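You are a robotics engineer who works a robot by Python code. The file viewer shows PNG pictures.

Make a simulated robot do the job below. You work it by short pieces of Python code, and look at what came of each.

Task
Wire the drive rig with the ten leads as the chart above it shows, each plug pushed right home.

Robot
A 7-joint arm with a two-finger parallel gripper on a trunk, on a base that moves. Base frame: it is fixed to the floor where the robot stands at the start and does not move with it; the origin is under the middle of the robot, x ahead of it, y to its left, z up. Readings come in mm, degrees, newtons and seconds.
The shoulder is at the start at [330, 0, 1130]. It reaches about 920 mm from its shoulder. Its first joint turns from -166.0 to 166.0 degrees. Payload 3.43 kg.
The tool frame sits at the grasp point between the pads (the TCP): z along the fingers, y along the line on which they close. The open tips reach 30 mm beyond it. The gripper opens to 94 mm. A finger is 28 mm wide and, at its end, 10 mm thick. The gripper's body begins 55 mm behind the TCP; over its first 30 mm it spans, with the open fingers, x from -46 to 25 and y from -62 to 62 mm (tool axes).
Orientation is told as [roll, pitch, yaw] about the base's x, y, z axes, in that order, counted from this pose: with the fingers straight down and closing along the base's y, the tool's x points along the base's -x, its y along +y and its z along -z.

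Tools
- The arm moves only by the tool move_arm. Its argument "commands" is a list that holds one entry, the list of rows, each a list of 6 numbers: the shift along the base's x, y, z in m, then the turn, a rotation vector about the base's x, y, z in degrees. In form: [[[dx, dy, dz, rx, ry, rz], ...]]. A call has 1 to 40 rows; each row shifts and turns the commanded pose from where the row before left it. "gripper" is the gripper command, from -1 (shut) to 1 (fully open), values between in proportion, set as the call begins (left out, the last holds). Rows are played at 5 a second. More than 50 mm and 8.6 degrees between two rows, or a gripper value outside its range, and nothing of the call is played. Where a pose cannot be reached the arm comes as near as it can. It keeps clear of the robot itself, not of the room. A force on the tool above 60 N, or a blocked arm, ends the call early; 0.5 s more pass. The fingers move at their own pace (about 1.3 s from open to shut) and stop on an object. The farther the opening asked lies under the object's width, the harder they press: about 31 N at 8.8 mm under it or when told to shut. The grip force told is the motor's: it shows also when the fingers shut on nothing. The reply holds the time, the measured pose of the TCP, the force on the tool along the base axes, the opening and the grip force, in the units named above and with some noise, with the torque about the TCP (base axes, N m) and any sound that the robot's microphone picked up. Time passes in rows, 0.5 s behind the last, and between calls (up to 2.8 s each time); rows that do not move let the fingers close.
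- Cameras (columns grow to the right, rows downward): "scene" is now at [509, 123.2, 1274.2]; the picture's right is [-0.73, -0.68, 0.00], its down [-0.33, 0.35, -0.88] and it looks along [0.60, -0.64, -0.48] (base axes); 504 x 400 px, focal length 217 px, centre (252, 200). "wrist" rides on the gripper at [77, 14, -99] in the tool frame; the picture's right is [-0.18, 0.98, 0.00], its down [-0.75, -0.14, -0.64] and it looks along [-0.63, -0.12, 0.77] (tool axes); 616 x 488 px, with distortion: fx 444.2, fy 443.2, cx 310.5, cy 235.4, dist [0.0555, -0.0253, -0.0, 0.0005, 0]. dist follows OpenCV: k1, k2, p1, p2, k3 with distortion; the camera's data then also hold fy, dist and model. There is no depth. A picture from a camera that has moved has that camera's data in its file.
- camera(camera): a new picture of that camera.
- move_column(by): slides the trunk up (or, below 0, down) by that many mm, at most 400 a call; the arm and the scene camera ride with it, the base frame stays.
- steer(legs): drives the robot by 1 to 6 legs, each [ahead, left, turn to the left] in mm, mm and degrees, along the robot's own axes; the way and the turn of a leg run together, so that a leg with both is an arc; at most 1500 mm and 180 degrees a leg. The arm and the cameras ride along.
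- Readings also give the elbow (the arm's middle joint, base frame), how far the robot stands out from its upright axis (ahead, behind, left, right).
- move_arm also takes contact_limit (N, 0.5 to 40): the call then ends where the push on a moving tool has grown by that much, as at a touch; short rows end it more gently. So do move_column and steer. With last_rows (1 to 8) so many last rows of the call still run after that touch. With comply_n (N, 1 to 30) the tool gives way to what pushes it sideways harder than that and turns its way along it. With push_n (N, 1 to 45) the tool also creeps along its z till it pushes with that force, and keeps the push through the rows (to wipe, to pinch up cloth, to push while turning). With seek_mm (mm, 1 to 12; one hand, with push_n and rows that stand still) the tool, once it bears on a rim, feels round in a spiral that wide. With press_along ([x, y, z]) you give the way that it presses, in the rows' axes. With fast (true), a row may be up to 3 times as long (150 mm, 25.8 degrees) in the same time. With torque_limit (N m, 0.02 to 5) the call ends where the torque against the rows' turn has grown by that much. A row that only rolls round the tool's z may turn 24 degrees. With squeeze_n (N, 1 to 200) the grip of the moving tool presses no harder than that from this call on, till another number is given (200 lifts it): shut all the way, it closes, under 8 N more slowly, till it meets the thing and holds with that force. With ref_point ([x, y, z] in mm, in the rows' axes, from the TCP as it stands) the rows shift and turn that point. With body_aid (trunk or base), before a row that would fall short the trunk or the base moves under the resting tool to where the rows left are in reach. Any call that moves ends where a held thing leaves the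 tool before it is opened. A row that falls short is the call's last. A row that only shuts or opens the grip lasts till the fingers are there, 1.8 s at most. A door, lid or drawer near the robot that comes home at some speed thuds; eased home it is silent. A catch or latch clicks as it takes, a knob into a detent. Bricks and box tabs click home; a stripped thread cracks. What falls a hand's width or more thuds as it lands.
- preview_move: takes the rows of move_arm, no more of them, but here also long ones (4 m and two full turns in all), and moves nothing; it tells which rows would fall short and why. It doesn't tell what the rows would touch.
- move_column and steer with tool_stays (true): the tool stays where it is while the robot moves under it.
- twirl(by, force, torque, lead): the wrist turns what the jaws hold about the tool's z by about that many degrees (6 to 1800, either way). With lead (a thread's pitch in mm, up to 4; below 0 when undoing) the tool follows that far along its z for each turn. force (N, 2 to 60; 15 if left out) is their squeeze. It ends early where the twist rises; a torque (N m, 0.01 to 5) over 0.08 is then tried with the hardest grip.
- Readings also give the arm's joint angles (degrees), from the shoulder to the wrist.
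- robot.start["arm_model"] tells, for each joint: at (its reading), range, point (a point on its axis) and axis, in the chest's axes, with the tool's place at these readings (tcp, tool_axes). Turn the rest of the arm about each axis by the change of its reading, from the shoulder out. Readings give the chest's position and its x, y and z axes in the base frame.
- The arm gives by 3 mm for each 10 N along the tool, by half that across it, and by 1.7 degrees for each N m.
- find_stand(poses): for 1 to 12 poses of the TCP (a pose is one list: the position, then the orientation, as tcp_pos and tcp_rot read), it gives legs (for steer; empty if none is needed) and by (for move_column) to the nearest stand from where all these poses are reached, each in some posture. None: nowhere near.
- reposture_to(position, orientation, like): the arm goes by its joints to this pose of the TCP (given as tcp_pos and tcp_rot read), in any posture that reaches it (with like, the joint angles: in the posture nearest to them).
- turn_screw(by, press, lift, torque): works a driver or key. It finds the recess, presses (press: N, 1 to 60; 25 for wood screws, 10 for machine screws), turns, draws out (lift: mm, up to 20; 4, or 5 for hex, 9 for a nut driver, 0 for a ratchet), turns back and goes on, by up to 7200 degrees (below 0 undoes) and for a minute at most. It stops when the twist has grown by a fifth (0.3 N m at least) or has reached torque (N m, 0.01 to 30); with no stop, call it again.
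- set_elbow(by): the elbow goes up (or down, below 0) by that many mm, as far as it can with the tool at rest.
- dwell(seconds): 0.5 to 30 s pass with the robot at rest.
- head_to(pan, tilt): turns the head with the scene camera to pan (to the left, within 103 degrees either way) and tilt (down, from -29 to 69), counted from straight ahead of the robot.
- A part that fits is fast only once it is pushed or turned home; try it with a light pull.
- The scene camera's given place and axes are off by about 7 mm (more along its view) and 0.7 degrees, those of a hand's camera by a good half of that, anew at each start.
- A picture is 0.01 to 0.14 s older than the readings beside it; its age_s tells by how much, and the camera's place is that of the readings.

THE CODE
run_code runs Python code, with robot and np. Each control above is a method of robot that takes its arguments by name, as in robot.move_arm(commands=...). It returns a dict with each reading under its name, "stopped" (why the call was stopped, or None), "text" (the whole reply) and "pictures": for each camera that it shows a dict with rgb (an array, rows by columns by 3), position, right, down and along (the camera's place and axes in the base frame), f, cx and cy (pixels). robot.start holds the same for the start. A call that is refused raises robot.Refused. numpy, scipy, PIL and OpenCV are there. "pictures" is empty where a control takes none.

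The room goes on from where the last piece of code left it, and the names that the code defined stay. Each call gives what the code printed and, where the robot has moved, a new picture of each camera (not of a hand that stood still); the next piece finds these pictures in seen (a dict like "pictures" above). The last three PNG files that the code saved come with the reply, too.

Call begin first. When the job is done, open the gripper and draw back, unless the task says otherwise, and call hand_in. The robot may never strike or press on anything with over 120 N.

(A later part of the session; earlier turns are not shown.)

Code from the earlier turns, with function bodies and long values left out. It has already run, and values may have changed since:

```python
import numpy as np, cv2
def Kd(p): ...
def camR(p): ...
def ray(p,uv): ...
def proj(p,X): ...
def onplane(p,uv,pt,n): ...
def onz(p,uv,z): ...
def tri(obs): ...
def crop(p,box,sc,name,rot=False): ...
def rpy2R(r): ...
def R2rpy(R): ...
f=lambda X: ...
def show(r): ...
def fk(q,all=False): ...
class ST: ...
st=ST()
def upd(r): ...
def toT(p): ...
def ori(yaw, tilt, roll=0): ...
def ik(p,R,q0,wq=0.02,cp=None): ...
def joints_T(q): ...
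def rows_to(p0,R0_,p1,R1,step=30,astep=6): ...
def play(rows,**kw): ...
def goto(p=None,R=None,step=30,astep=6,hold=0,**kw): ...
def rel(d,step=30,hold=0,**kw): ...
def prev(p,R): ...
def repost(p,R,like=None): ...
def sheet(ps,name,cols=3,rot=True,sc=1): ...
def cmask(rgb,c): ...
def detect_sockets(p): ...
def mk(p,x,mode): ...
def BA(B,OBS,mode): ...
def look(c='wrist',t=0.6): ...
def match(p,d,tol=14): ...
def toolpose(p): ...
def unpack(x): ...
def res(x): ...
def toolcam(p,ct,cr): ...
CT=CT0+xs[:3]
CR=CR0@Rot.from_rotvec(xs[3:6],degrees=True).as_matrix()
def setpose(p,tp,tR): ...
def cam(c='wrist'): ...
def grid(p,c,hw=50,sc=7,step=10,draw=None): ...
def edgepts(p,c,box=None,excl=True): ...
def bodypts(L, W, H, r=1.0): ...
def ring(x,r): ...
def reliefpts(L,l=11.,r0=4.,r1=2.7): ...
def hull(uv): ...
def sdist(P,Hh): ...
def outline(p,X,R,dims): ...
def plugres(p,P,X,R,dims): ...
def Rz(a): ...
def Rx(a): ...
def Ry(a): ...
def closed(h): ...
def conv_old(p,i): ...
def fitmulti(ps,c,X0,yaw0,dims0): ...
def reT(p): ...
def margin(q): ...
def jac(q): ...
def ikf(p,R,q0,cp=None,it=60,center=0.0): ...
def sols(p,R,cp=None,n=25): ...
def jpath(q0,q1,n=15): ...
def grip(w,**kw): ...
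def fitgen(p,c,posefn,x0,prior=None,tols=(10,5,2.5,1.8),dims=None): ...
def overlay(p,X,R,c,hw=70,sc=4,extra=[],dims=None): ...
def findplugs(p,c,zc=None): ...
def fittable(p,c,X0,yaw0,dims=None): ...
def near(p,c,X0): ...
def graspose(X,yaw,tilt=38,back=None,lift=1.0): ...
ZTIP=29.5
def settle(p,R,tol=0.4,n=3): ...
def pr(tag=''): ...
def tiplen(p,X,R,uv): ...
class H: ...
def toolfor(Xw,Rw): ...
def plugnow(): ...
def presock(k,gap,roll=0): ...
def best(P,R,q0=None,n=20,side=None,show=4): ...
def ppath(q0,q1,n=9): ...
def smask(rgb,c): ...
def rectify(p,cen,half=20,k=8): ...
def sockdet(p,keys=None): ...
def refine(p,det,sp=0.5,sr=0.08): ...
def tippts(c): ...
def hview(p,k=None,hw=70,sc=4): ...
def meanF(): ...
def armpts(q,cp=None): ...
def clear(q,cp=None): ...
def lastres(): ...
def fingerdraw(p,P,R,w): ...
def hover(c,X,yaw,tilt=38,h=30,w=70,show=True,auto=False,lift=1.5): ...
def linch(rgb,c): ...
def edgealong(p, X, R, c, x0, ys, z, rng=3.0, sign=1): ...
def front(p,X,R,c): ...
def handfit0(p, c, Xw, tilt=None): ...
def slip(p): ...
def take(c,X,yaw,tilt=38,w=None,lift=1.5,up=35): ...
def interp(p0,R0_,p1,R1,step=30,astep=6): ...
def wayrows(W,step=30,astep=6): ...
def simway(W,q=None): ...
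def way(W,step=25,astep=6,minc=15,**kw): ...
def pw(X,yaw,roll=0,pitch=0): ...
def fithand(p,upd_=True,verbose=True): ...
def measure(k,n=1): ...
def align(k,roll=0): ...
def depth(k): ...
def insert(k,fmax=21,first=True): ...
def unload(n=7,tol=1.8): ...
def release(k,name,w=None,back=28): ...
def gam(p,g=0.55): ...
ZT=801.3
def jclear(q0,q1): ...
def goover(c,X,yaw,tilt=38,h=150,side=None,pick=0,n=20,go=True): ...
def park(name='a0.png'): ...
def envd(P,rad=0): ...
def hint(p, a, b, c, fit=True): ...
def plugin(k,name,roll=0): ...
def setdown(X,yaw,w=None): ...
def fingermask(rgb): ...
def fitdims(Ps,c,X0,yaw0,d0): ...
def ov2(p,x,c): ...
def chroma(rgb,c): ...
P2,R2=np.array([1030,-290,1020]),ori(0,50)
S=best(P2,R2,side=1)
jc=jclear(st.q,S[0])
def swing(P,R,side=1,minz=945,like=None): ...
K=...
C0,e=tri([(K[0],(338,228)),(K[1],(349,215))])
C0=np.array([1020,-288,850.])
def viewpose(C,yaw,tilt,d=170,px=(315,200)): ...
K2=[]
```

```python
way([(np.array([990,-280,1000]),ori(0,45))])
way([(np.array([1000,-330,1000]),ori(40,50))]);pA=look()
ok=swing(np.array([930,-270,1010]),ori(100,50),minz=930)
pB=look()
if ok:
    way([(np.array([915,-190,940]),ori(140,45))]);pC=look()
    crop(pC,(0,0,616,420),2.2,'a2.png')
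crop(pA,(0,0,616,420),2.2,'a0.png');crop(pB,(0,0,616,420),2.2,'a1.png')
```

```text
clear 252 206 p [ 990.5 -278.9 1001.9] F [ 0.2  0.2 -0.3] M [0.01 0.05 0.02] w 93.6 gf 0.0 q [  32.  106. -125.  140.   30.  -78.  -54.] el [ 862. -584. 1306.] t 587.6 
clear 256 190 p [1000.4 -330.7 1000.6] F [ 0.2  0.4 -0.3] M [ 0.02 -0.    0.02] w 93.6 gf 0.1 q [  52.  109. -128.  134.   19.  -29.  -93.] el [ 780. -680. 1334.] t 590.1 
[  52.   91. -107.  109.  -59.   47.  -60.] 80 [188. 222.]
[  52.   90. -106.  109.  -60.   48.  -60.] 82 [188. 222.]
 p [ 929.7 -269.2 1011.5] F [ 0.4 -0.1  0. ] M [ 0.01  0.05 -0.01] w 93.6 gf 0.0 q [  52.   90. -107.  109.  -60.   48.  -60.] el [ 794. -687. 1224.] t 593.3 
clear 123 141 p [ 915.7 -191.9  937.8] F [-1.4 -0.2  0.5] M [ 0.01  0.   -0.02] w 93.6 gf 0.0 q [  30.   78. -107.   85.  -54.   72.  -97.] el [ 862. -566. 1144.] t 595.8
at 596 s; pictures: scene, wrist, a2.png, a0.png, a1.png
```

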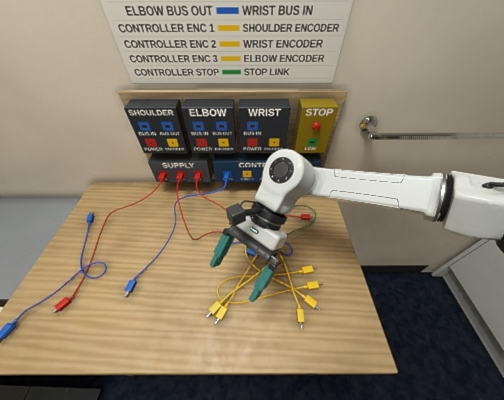

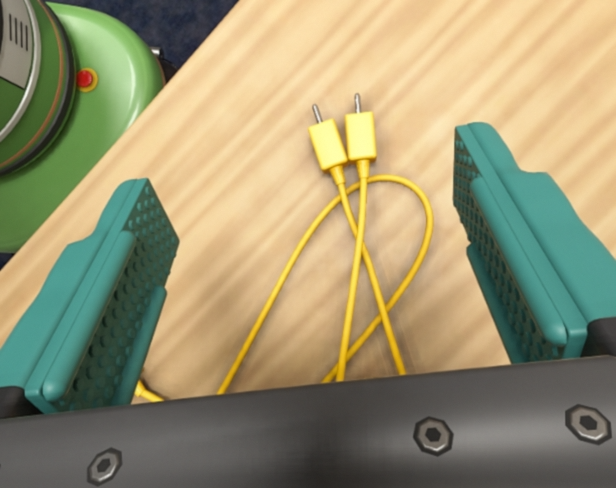

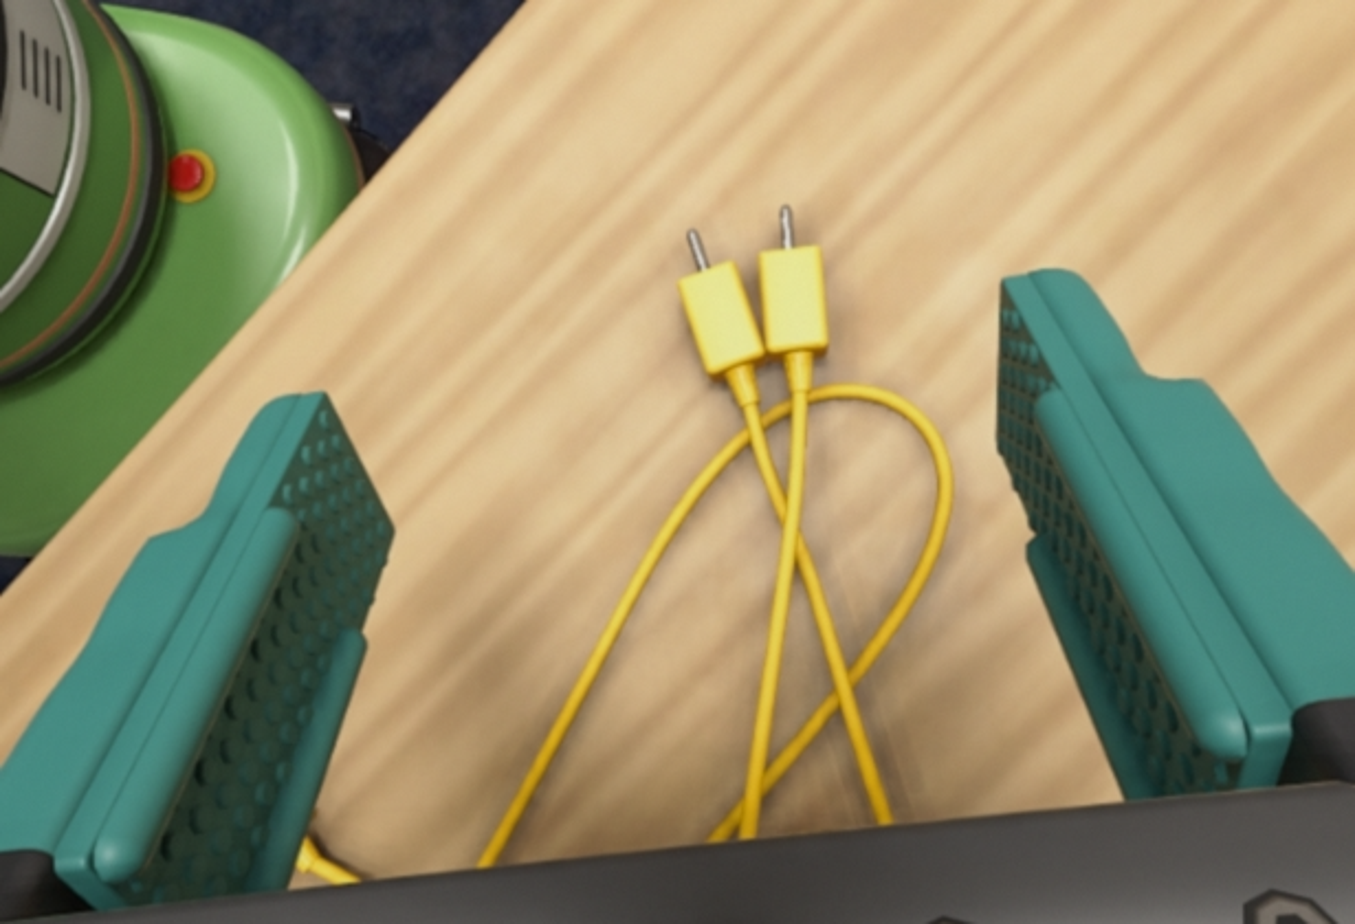

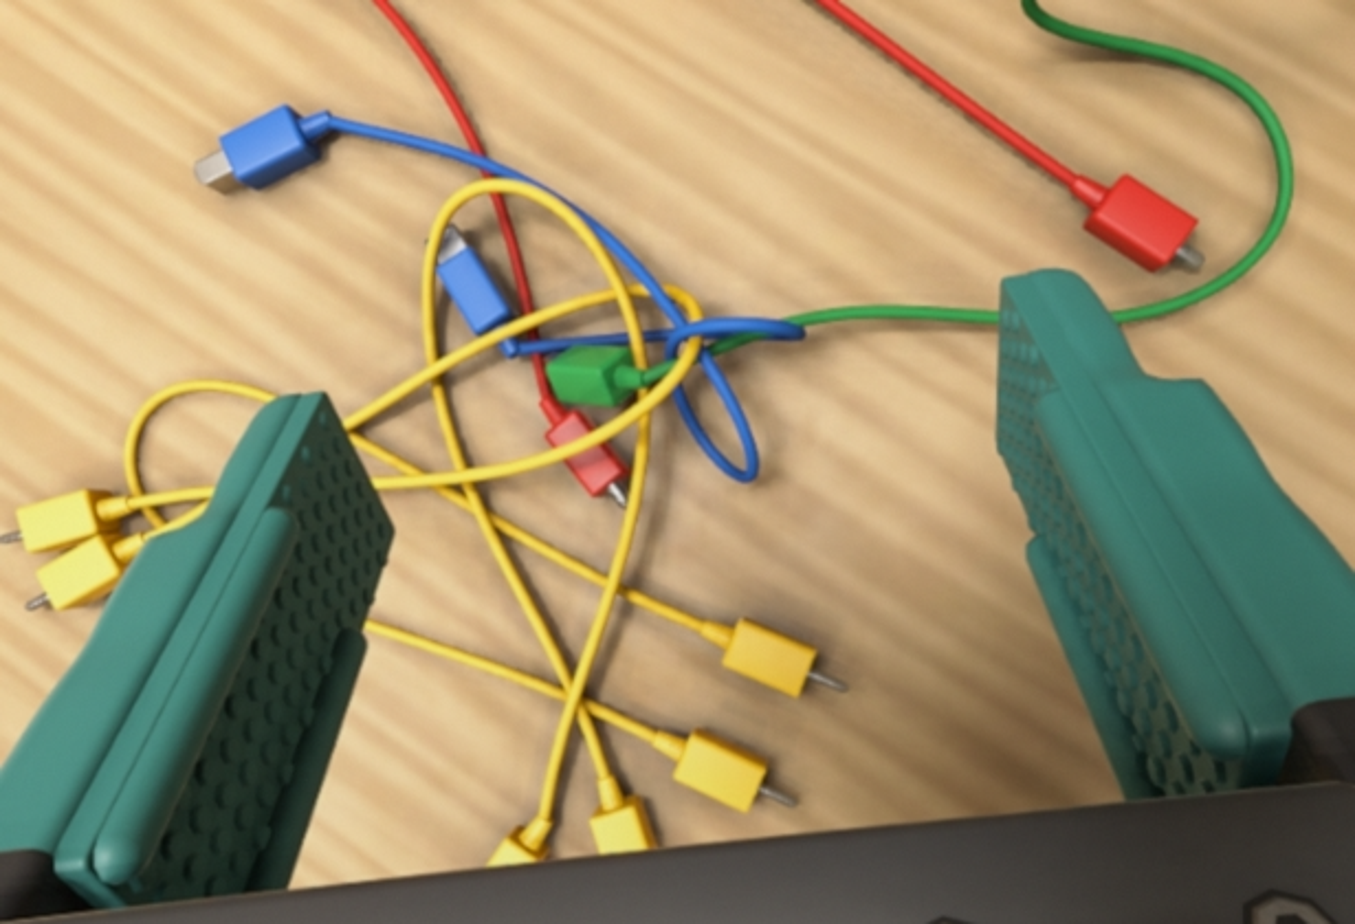

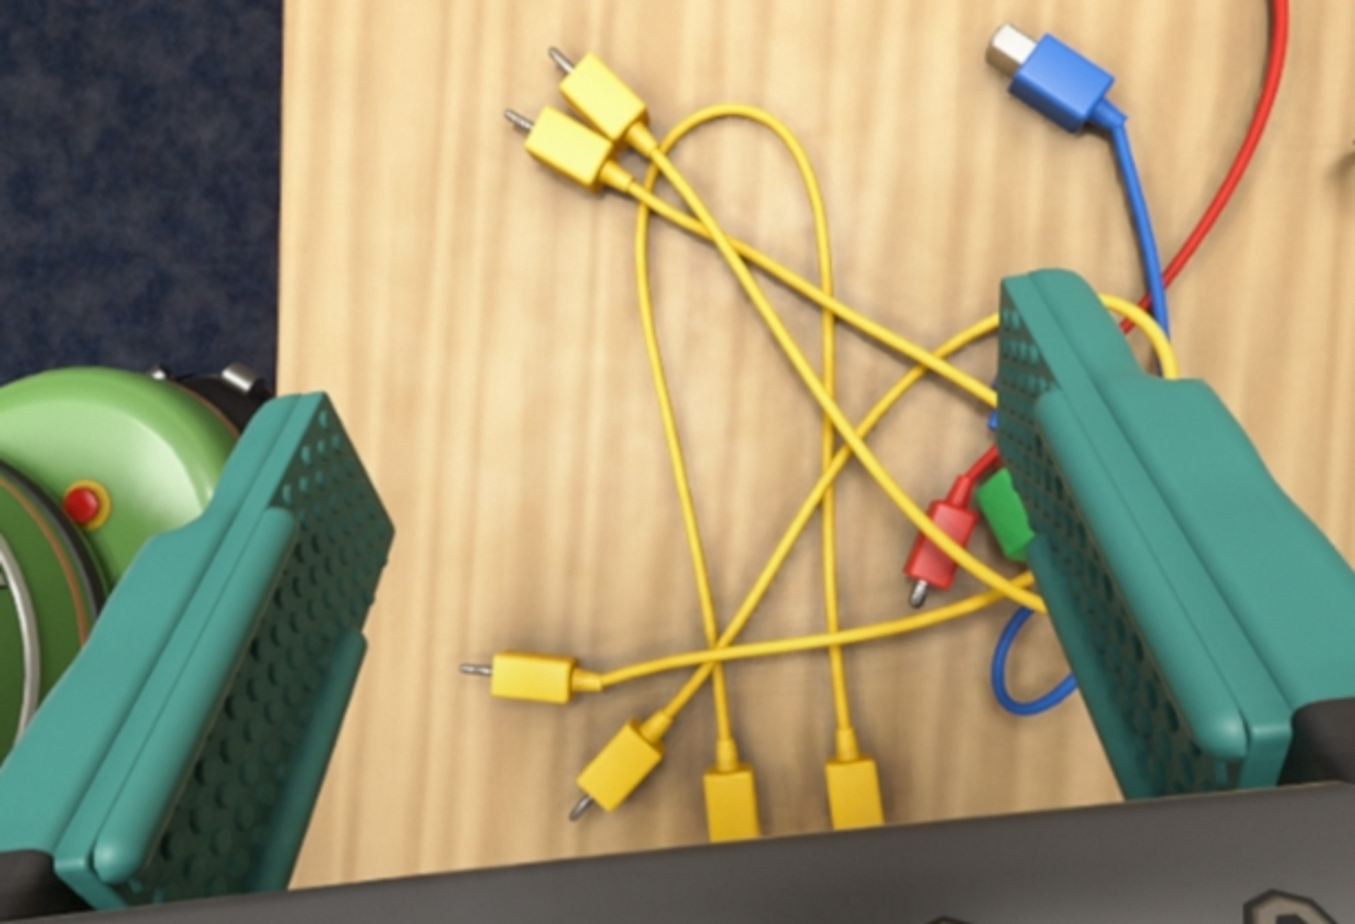

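```python
pr()
c=look('wrist'); s=look('scene')
from PIL import Image
Image.fromarray(c['rgb'] if isinstance(c,dict) else c.rgb).save('/tmp/w.png')
import inspect
print(type(c))
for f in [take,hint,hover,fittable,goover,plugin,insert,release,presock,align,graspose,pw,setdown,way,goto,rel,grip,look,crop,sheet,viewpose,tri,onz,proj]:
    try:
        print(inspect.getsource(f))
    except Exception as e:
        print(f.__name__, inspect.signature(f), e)
```

```text
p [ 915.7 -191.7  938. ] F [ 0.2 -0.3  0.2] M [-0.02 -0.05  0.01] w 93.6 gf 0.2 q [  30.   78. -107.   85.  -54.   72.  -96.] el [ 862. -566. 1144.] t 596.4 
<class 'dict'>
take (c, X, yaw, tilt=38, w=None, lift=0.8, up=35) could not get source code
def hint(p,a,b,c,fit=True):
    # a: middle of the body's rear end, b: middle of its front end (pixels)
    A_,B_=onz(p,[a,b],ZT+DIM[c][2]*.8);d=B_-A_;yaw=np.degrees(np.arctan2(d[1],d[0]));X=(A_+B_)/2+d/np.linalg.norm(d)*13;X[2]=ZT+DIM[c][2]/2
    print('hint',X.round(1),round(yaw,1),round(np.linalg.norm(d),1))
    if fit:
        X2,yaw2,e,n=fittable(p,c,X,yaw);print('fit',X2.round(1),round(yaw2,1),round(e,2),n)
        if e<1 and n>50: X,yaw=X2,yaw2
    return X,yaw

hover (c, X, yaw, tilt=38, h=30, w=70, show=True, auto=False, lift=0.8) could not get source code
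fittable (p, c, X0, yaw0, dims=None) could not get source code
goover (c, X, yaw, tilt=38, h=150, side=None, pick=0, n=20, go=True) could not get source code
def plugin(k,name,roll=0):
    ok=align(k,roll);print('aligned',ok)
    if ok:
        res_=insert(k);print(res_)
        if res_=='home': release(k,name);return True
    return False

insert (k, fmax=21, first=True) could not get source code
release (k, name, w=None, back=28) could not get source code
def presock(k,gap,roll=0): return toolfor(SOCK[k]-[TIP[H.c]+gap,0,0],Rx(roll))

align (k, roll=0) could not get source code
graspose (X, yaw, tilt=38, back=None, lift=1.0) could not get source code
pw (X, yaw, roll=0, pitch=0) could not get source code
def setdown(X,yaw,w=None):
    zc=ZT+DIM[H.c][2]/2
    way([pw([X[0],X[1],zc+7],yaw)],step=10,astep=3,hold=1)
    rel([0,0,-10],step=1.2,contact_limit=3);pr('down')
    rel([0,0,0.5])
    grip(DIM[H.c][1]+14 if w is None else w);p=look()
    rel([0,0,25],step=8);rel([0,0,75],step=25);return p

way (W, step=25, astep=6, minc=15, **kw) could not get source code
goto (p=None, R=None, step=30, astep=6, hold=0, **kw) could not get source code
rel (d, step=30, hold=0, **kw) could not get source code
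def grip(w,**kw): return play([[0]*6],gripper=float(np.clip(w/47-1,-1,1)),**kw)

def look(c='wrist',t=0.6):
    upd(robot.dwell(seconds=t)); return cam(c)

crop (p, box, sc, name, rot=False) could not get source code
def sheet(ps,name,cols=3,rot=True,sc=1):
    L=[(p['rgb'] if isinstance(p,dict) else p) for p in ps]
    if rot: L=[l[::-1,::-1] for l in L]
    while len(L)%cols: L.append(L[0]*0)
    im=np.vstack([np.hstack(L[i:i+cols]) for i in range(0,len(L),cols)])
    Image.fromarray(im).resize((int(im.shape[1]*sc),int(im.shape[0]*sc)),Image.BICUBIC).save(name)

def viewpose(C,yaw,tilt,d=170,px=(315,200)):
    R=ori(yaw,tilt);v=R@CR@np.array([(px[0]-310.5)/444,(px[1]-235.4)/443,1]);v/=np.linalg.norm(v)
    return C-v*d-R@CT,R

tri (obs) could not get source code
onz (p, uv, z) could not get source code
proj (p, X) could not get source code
at 598 s; pictures: scene, wrist, w.png
```

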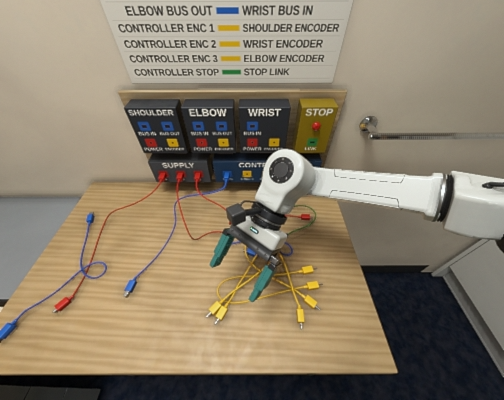

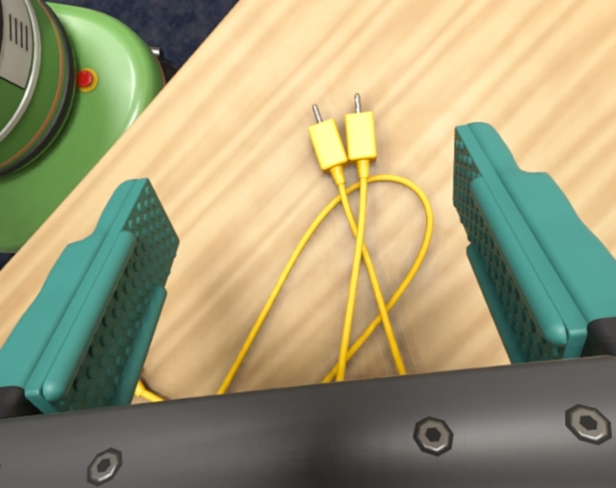

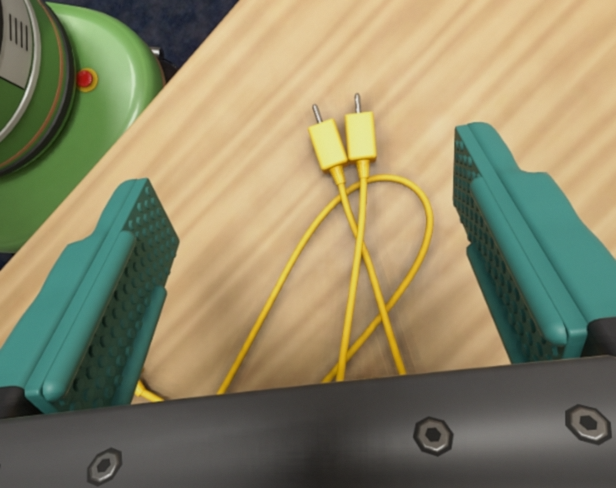

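```python
import types
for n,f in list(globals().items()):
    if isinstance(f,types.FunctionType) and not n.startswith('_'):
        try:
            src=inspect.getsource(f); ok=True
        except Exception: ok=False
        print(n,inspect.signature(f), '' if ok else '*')
pC=c
Xa,ya=hint(pC,(362,158),(359,112),'y')
Xb,yb=hint(pC,(335,166),(322,123),'y')
crop(pC,(280,80,440,240),5,'/tmp/a.png')
```

```text
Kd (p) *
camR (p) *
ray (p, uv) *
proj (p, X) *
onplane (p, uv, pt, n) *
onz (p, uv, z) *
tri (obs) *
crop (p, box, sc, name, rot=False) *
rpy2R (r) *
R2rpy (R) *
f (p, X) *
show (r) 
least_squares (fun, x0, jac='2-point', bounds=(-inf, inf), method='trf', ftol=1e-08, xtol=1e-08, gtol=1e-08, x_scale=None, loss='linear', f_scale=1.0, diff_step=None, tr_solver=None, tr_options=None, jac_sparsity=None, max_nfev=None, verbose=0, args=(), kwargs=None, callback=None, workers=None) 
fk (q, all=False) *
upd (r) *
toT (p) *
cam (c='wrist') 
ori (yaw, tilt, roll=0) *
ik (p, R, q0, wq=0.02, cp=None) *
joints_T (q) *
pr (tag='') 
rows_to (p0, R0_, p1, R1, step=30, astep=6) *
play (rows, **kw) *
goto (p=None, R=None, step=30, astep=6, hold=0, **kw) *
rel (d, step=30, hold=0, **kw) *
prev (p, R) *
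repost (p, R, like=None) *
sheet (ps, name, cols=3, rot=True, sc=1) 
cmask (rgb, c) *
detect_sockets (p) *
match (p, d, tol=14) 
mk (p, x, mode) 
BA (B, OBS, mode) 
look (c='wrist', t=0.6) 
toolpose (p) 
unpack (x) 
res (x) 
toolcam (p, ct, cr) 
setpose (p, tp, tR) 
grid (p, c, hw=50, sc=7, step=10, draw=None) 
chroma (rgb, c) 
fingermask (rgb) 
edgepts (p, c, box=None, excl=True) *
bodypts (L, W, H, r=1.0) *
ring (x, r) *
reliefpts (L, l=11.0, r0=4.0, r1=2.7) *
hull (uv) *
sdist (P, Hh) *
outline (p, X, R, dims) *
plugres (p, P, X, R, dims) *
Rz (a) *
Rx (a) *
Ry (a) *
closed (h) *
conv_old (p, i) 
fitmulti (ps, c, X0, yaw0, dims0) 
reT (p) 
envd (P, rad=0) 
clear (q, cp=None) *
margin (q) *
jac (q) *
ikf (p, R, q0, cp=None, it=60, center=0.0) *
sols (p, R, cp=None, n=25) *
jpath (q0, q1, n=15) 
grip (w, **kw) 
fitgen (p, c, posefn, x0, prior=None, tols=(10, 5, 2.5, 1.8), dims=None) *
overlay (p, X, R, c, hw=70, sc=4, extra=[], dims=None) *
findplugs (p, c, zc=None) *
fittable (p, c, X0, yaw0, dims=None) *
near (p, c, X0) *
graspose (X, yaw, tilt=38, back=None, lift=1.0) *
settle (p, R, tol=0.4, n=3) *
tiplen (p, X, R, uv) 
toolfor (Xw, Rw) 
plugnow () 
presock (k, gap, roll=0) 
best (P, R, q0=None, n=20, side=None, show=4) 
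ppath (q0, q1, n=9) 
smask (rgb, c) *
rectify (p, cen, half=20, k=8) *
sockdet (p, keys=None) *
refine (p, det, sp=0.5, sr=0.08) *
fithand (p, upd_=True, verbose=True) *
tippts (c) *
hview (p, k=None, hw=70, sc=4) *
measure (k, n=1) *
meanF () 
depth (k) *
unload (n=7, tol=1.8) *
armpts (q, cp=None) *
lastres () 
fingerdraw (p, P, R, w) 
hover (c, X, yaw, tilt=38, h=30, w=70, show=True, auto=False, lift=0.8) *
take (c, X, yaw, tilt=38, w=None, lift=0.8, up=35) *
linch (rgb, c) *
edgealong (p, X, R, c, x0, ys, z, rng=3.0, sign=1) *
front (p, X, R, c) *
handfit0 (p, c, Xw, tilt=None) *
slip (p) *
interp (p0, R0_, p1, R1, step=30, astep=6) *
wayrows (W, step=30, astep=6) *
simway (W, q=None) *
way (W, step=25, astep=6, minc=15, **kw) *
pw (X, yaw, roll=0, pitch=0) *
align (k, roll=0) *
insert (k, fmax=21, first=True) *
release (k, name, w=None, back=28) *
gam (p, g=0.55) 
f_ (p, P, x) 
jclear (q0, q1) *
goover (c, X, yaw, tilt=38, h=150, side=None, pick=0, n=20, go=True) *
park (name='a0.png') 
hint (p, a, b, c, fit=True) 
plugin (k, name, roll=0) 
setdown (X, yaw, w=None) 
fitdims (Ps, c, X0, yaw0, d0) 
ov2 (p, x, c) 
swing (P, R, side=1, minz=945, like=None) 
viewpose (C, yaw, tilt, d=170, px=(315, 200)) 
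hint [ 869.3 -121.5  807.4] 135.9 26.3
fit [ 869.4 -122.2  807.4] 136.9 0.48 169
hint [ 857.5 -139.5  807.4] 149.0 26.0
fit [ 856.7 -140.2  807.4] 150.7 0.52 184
at 598 s; pictures: a.png
```

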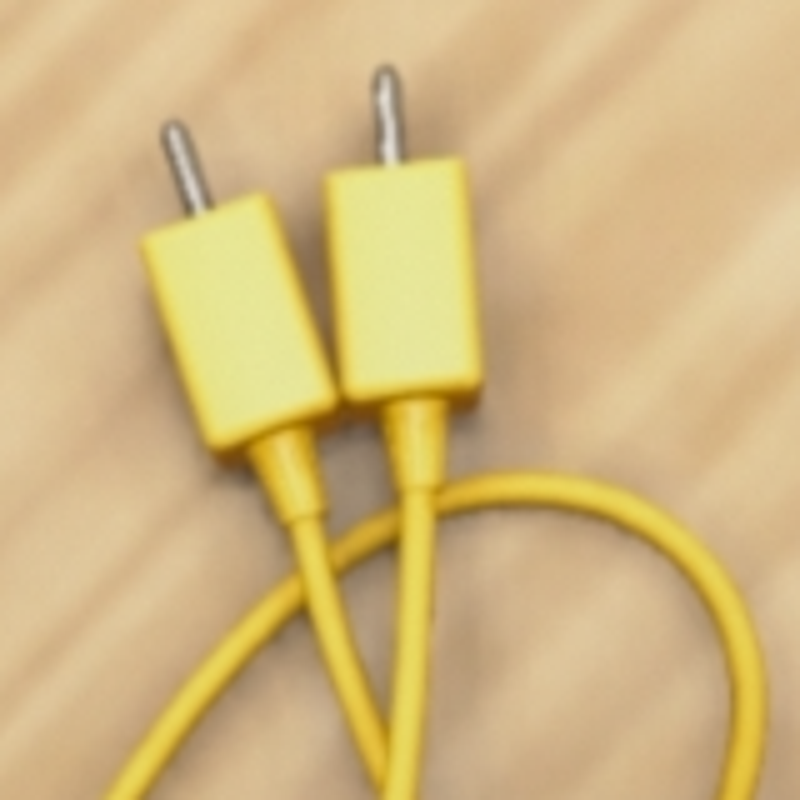

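```python
for t in (0,10,20,38):
    for b in (None,0):
        P,R=graspose(np.array([0,0,807.4]),0,t,back=b,lift=1.0)[:2]
        print(t,b,P.round(1))
import dis
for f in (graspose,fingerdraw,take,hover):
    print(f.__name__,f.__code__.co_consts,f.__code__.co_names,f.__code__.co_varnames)
```

```text
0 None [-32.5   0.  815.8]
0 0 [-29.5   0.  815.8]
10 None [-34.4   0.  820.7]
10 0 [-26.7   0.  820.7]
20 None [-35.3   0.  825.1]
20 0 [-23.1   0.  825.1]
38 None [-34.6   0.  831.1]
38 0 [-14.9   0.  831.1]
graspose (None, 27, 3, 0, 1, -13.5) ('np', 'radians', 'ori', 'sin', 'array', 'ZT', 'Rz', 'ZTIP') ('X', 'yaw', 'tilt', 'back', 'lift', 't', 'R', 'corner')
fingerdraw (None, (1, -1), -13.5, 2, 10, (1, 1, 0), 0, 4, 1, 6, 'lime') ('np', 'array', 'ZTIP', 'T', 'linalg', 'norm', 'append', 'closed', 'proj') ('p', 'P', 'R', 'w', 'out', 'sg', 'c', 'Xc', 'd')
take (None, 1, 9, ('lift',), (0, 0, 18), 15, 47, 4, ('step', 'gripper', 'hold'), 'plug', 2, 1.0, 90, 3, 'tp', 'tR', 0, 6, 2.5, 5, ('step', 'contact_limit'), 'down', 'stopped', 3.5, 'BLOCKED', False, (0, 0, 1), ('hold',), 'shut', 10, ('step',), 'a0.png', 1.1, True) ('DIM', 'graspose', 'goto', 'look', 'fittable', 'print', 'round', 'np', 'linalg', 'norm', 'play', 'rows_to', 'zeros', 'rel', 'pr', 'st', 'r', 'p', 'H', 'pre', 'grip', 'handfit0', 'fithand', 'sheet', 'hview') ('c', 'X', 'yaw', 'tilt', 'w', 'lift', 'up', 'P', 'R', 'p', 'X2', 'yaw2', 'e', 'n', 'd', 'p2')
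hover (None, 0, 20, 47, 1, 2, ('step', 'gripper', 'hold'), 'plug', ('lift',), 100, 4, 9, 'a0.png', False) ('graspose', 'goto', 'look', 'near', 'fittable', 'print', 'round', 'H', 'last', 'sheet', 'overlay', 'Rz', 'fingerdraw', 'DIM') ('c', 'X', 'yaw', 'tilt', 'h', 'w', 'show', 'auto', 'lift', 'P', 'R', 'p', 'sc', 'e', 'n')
at 598 s; pictures: none, as the robot has not moved
```

```python
print(ZTIP)
ex=Rz(ya)@[1,0,0]; ey=Rz(ya)@[0,1,0]
Rg=ori(ya,86)
Pg=Xa+ex*13.5; Pg[2]=ZT+1.5+ZTIP*np.sin(np.radians(86))+13.5*np.cos(np.radians(86))
print(Pg)
way([(Pg+[0,0,35],Rg)],hold=2,gripper=40/47-1)
p=look();pr()
Xa2,ya2,e,n=fittable(p,'y',Xa,ya);print(Xa2,ya2,e,n)
sheet([overlay(p,Xa2,Rz(ya2),'y',110,4,extra=fingerdraw(p,Pg,Rg,12))],'/tmp/a.png',cols=1,rot=False)
```

```text
29.5
[ 859.51 -113.02  833.17]
clear 224 119 p [ 858.4 -112.9  868.2] F [0.3 0.1 0.6] M [-0.01 -0.    0.01] w 40.6 gf 0.1 q [   4.   94. -121.   97.  -86.   55.  -46.] el [ 906. -408. 1241.] t 599.7 
 p [ 858.4 -113.   868.2] F [ 0.8  0.5 -0.1] M [ 0.04 -0.03 -0.01] w 40.6 gf 0.1 q [   4.   94. -121.   97.  -86.   55.  -46.] el [ 909. -408. 1241.] t 600.3 
[ 869.18 -121.9   807.4 ] 138.1416374508629 0.8774563518494097 203
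at 600 s; pictures: scene, wrist, a.png
```

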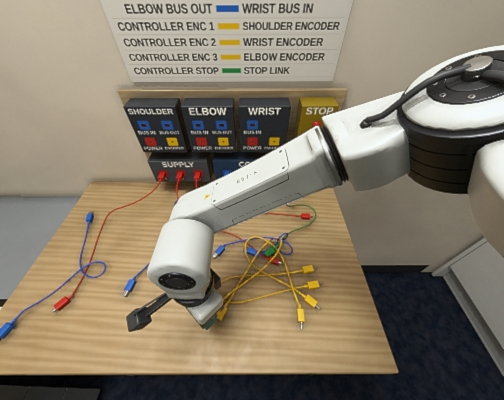

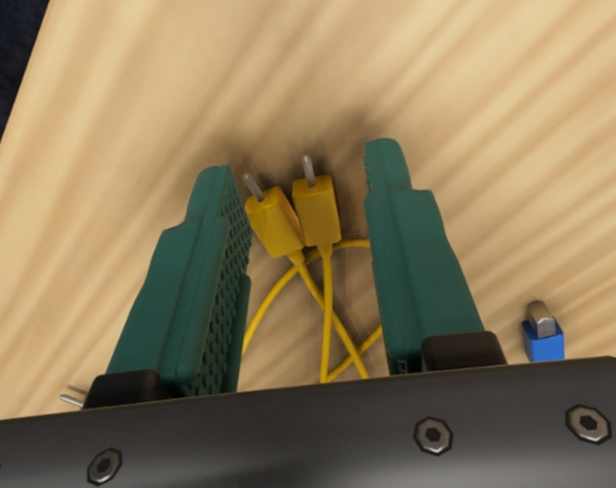

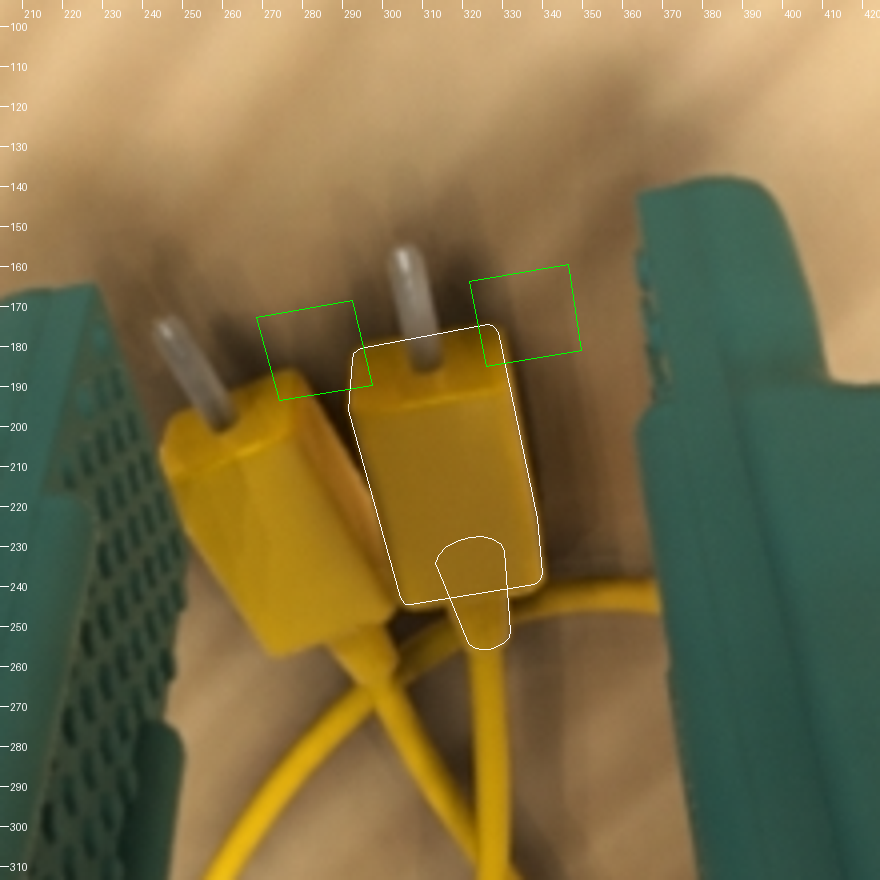

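```python
Pg=Xa2+ex*14.0; Pg[2]=ZT+1.5+ZTIP*np.sin(np.radians(86))+13.5*np.cos(np.radians(86))
grip(12)
goto(Pg+[0,0,16],Rg,step=10,hold=1)
p1=look()
rel([0,0,-16],step=2.5,contact_limit=4);pr('down');print(st.r['stopped'])
p2=look()
if st.p[2]<Pg[2]+2.5:
    grip(0);pr('shut')
    p3=look()
    sheet([p1,p2,p3],'/tmp/a.png',cols=3,rot=False)
```

```text
down p [ 860.  -112.4  834.9] F [-0.8 -0.3 -0.1] M [0.01 0.   0.02] w 12.6 gf 0.0 q [   2.   91. -124.   94.  -88.   54.  -46.] el [ 908. -394. 1217.] t 605.2 
None
shut p [ 860.1 -112.2  834.5] F [-0.1 -0.4 -0.8] M [-0.   -0.02  0.  ] w 2.0 gf 31.1 q [   2.   91. -124.   93.  -88.   54.  -47.] el [ 905. -393. 1217.] t 606.8
at 607 s; pictures: scene, wrist, a.png
```

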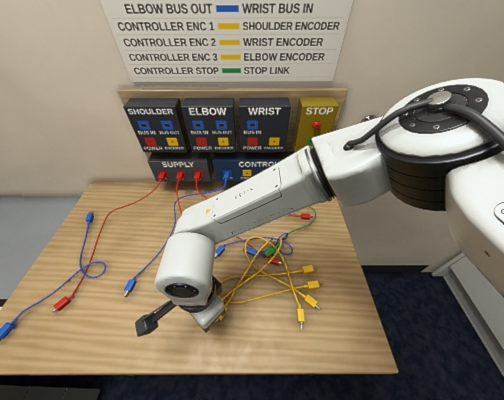

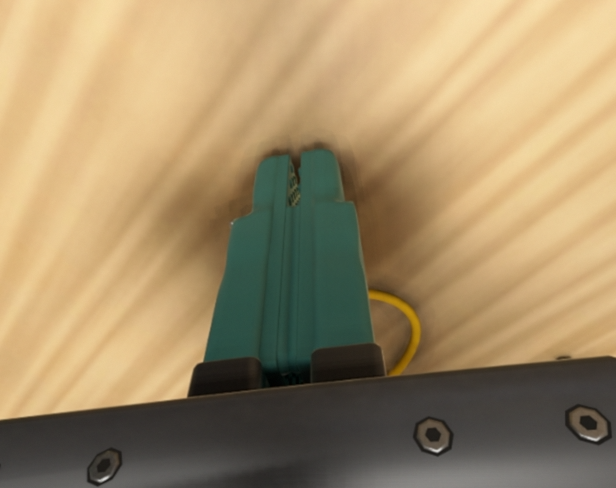

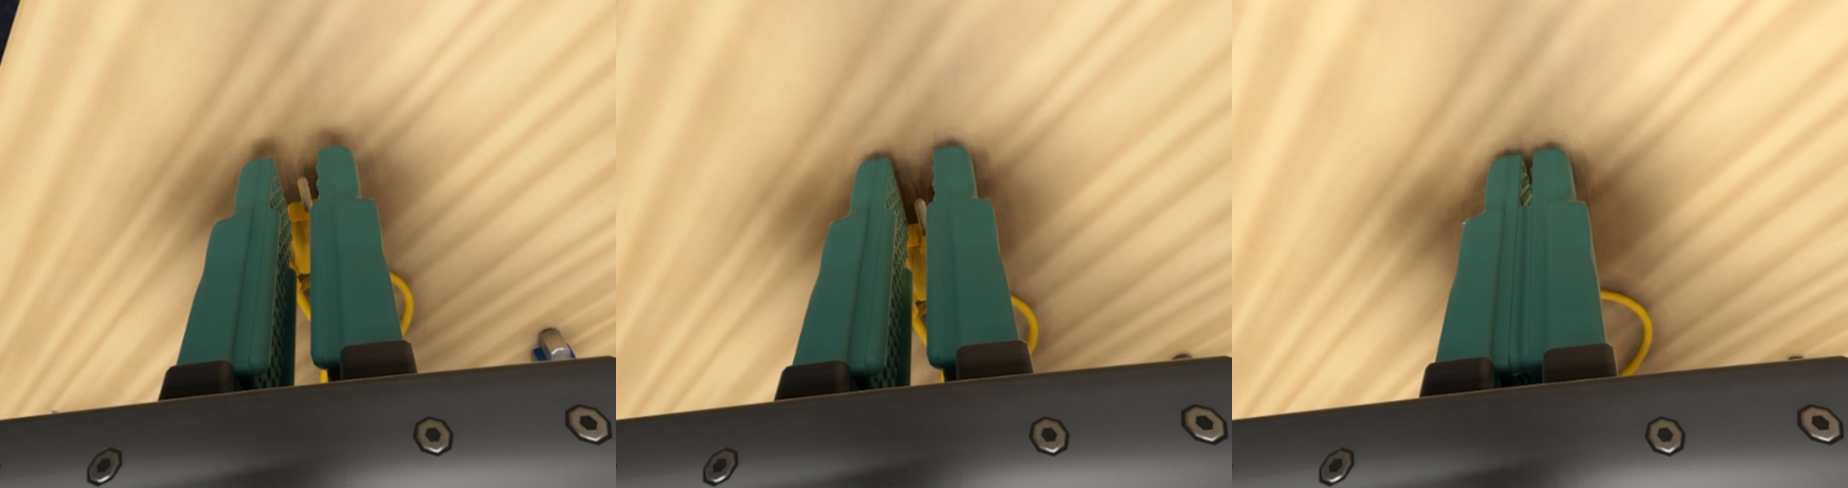

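```python
z0=st.p[2]
rel([0,0,6],step=3)
P1=st.p-ey*48-ex*8
way([(P1,ori(ya-22,86))],step=8,astep=3,hold=1)
rel([0,0,z0-st.p[2]],step=2,contact_limit=3);pr('down')
grip(22)
rel([0,0,25],step=8);rel([0,0,35],step=20,gripper=1,hold=3)
p=look();pr()
```

```text
clear 196 91 p [898.4 -81.8 841.1] F [-0.9 -0.5 -0.3] M [ 0.   -0.01 -0.01] w 2.0 gf 31.2 q [  -0.   90. -122.   84.  -84.   55.  -32.] el [ 903. -381. 1210.] t 610.3 
down p [898.2 -82.3 835. ] F [ 0.4  0.  -0.1] M [ 0.01 -0.01 -0.03] w 2.0 gf 30.2 q [  -1.   89. -122.   84.  -84.   55.  -32.] el [ 905. -378. 1209.] t 612.0 STOP:stopped in row 4: the force on the tool changed by as much as was asked; the commanded pos
 p [899.9 -82.5 892.8] F [ 0.1 -0.4 -1.3] M [-0.    0.03  0.04] w 94.2 gf 0.2 q [   2.   95. -118.   88.  -81.   58.  -31.] el [ 903. -390. 1246.] t 615.9
at 616 s; pictures: scene, wrist
```

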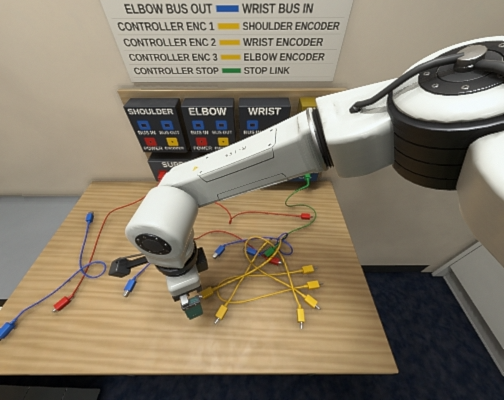

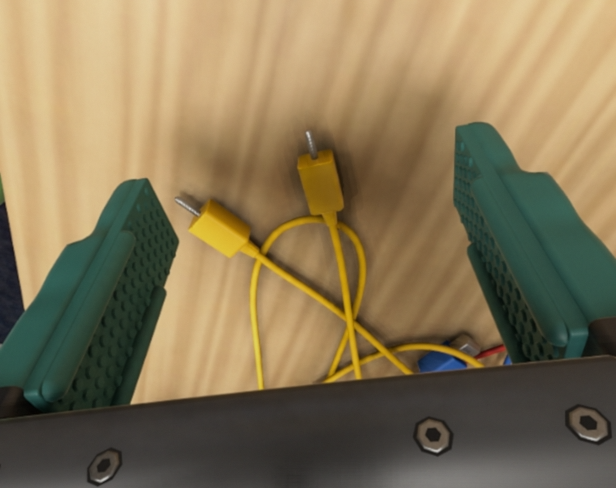

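```python
Xa,ya=hint(p,(326,213),(315,160),'y')
C=np.array([1000,-270,820.])
ps=[]
for yaw,tilt,d in [(110,60,300),(70,55,230)]:
    P,R=viewpose(C,yaw,tilt,d,px=(315,190));print(P.round())
    way([(np.array([(st.p[0]+P[0])/2,(st.p[1]+P[1])/2,max(P[2],960)]),st.R),(P,R)],hold=1)
    ps.append(look())
Image.fromarray(ps[0]['rgb']).resize((1232,976),Image.BICUBIC).save('/tmp/a.png')
Image.fromarray(ps[1]['rgb']).resize((1232,976),Image.BICUBIC).save('/tmp/b.png')
```

```text
hint [905.3 -96.6 807.4] 115.2 28.5
fit [904.6 -96.4 807.4] 118.0 0.45 193
[1011. -269. 1000.]
clear 190 216 p [ 955.  -175.5 1001.1] F [-0.8 -0.3 -0.2] M [-0.03  0.01  0.  ] w 94.2 gf 0.0 q [  18.  105. -111.   94.  -72.   66.  -44.] el [ 891. -494. 1313.] t 617.7 
clear 105 138 p [1010.5 -269.8 1000.1] F [ 0.1  0.5 -0.8] M [0.01 0.05 0.01] w 94.2 gf 0.0 q [  40.   90. -103.   88.  -60.   64.  -71.] el [ 845. -628. 1221.] t 619.4 
[ 998. -288.  929.]
clear 103 139 p [1003.2 -277.2  959.5] F [-0.4  0.9 -0.1] M [0.   0.02 0.01] w 94.2 gf 0.1 q [  41.   87. -106.   88.  -63.   62.  -73.] el [ 838. -631. 1200.] t 620.8 
clear 170 147 p [ 998.7 -290.8  929. ] F [ 0.9 -0.1  0.2] M [-0.    0.04 -0.04] w 94.2 gf 0.0 q [  48.   91. -116.  103.  -80.   31.  -24.] el [ 808. -671. 1225.] t 622.8
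at 623 s; pictures: scene, wrist, a.png, b.png
```

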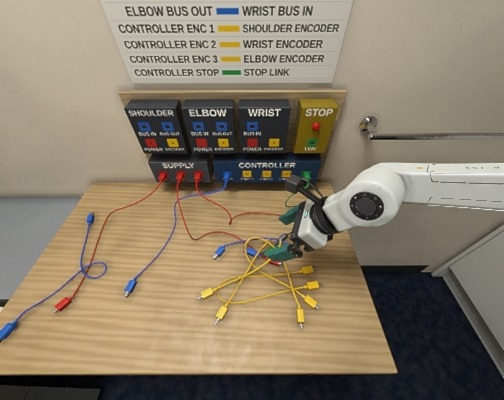

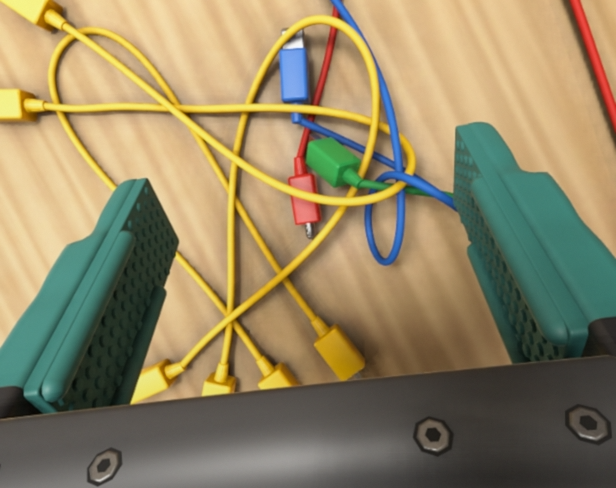

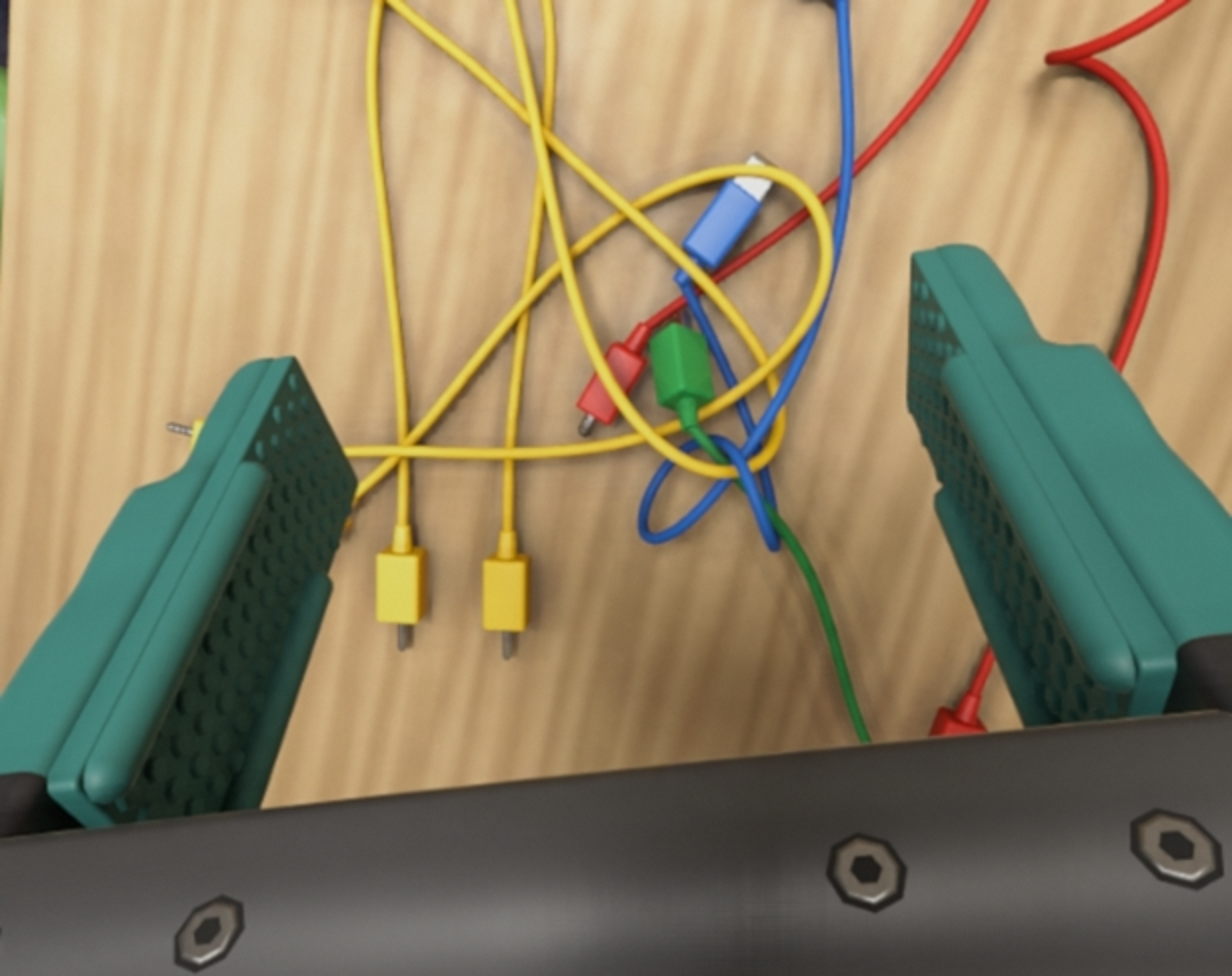

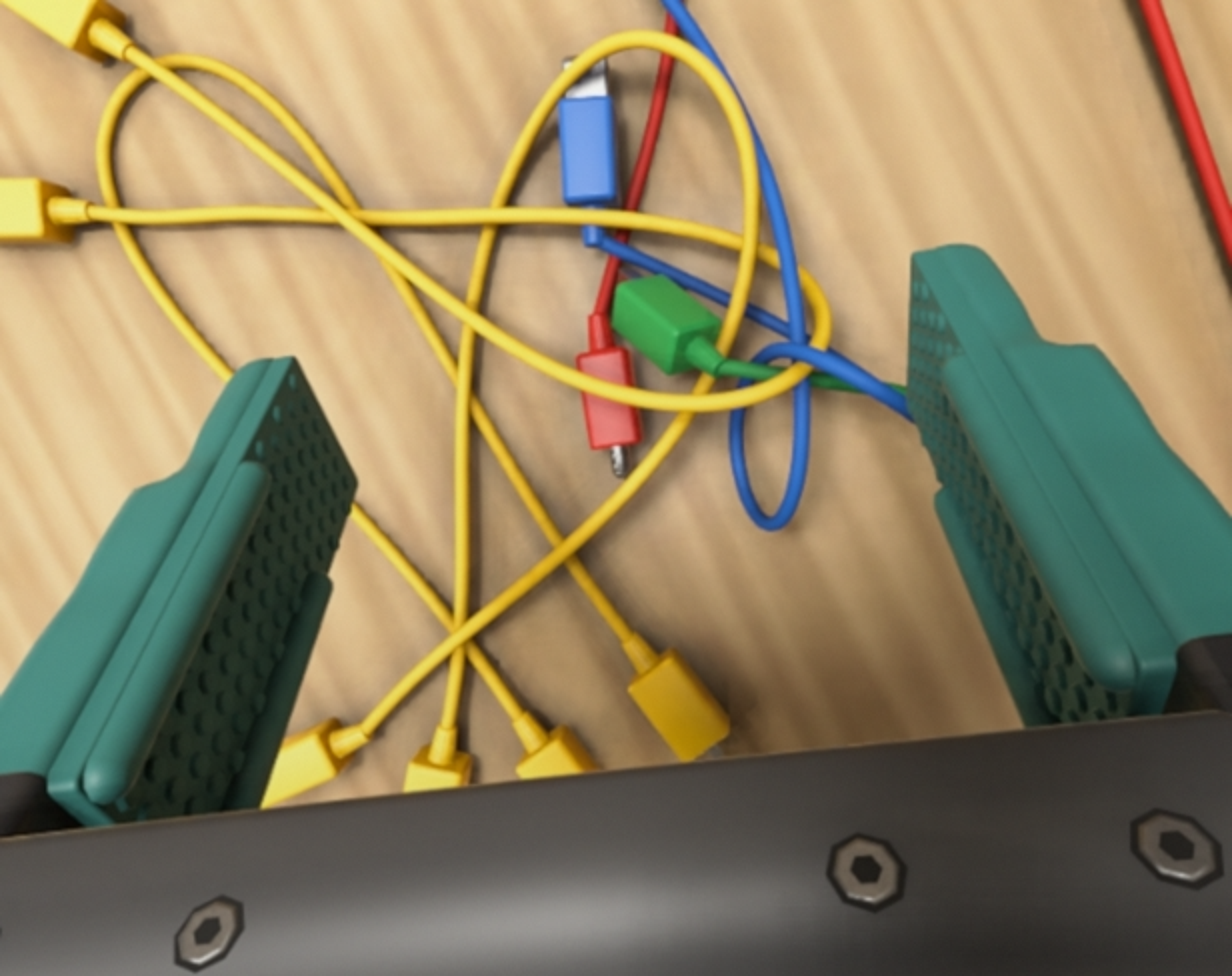

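```python
Pg,Rg=graspose(Xa,ya,38)[:2]
def tp(X,yaw,tilt=38):
    P0,R0=graspose(np.array([0,0,807.4]),yaw,tilt)[:2]
    return (np.array(X,float)+P0-[0,0,807.4],R0)
W=[(Pg+[0,0,130],Rg),(Pg,Rg),tp([930,-110,880],110),tp([1000,-120,920],85),tp([1080,-150,930],55),tp([1150,-200,930],25),tp([1200,-263,905],0),tp([1248,-263,888],0)]
print(simway(W))
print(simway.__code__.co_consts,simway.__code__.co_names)
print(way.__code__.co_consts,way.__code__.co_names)
for w in W[1:]:
    print(w[0].round());best(w[0],w[1],show=4)
```

```text
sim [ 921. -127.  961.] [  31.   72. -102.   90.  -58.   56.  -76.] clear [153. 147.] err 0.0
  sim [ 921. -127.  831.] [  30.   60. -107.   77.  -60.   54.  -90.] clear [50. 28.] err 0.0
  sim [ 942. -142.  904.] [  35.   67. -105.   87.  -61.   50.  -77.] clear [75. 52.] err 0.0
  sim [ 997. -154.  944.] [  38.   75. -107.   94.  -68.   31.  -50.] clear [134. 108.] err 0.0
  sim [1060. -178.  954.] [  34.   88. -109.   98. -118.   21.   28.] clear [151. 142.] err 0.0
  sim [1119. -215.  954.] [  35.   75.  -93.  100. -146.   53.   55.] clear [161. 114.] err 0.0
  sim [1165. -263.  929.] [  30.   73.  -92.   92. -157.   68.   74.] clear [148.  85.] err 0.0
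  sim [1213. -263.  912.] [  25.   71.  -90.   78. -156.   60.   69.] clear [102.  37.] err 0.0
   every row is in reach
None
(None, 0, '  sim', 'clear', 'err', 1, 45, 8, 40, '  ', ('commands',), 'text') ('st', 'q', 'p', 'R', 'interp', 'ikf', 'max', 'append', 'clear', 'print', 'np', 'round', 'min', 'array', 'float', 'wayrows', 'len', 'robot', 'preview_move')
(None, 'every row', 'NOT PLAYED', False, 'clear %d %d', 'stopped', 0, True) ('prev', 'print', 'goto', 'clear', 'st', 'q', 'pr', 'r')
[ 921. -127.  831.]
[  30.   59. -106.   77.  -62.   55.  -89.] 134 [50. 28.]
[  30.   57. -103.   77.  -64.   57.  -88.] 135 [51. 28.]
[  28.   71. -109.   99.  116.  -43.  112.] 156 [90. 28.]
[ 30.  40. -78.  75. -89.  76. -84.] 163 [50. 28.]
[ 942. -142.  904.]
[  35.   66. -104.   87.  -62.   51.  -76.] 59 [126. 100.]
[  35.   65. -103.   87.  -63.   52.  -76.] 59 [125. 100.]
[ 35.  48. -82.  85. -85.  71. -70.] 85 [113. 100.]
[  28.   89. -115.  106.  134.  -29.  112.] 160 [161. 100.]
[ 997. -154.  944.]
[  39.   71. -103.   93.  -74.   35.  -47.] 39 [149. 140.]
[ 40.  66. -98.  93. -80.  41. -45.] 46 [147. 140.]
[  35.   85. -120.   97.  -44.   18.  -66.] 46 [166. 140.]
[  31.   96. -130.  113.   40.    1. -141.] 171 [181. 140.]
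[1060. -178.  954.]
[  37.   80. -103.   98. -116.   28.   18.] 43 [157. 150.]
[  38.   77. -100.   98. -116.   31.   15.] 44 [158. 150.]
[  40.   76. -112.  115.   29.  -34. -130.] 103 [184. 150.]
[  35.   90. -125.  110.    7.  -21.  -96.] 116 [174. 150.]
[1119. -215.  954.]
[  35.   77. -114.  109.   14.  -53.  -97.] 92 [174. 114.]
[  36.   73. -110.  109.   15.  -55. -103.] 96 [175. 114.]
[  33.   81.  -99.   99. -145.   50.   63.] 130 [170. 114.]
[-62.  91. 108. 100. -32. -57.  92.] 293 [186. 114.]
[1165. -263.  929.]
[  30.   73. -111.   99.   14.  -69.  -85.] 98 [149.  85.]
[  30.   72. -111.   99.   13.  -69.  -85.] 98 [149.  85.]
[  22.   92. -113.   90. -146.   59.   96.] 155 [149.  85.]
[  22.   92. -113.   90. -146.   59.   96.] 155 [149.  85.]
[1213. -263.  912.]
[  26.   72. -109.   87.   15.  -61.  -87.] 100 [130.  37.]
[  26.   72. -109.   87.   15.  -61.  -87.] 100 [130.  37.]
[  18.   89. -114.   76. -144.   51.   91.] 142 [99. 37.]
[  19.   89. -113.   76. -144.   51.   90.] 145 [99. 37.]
at 623 s; pictures: scene, wrist
```

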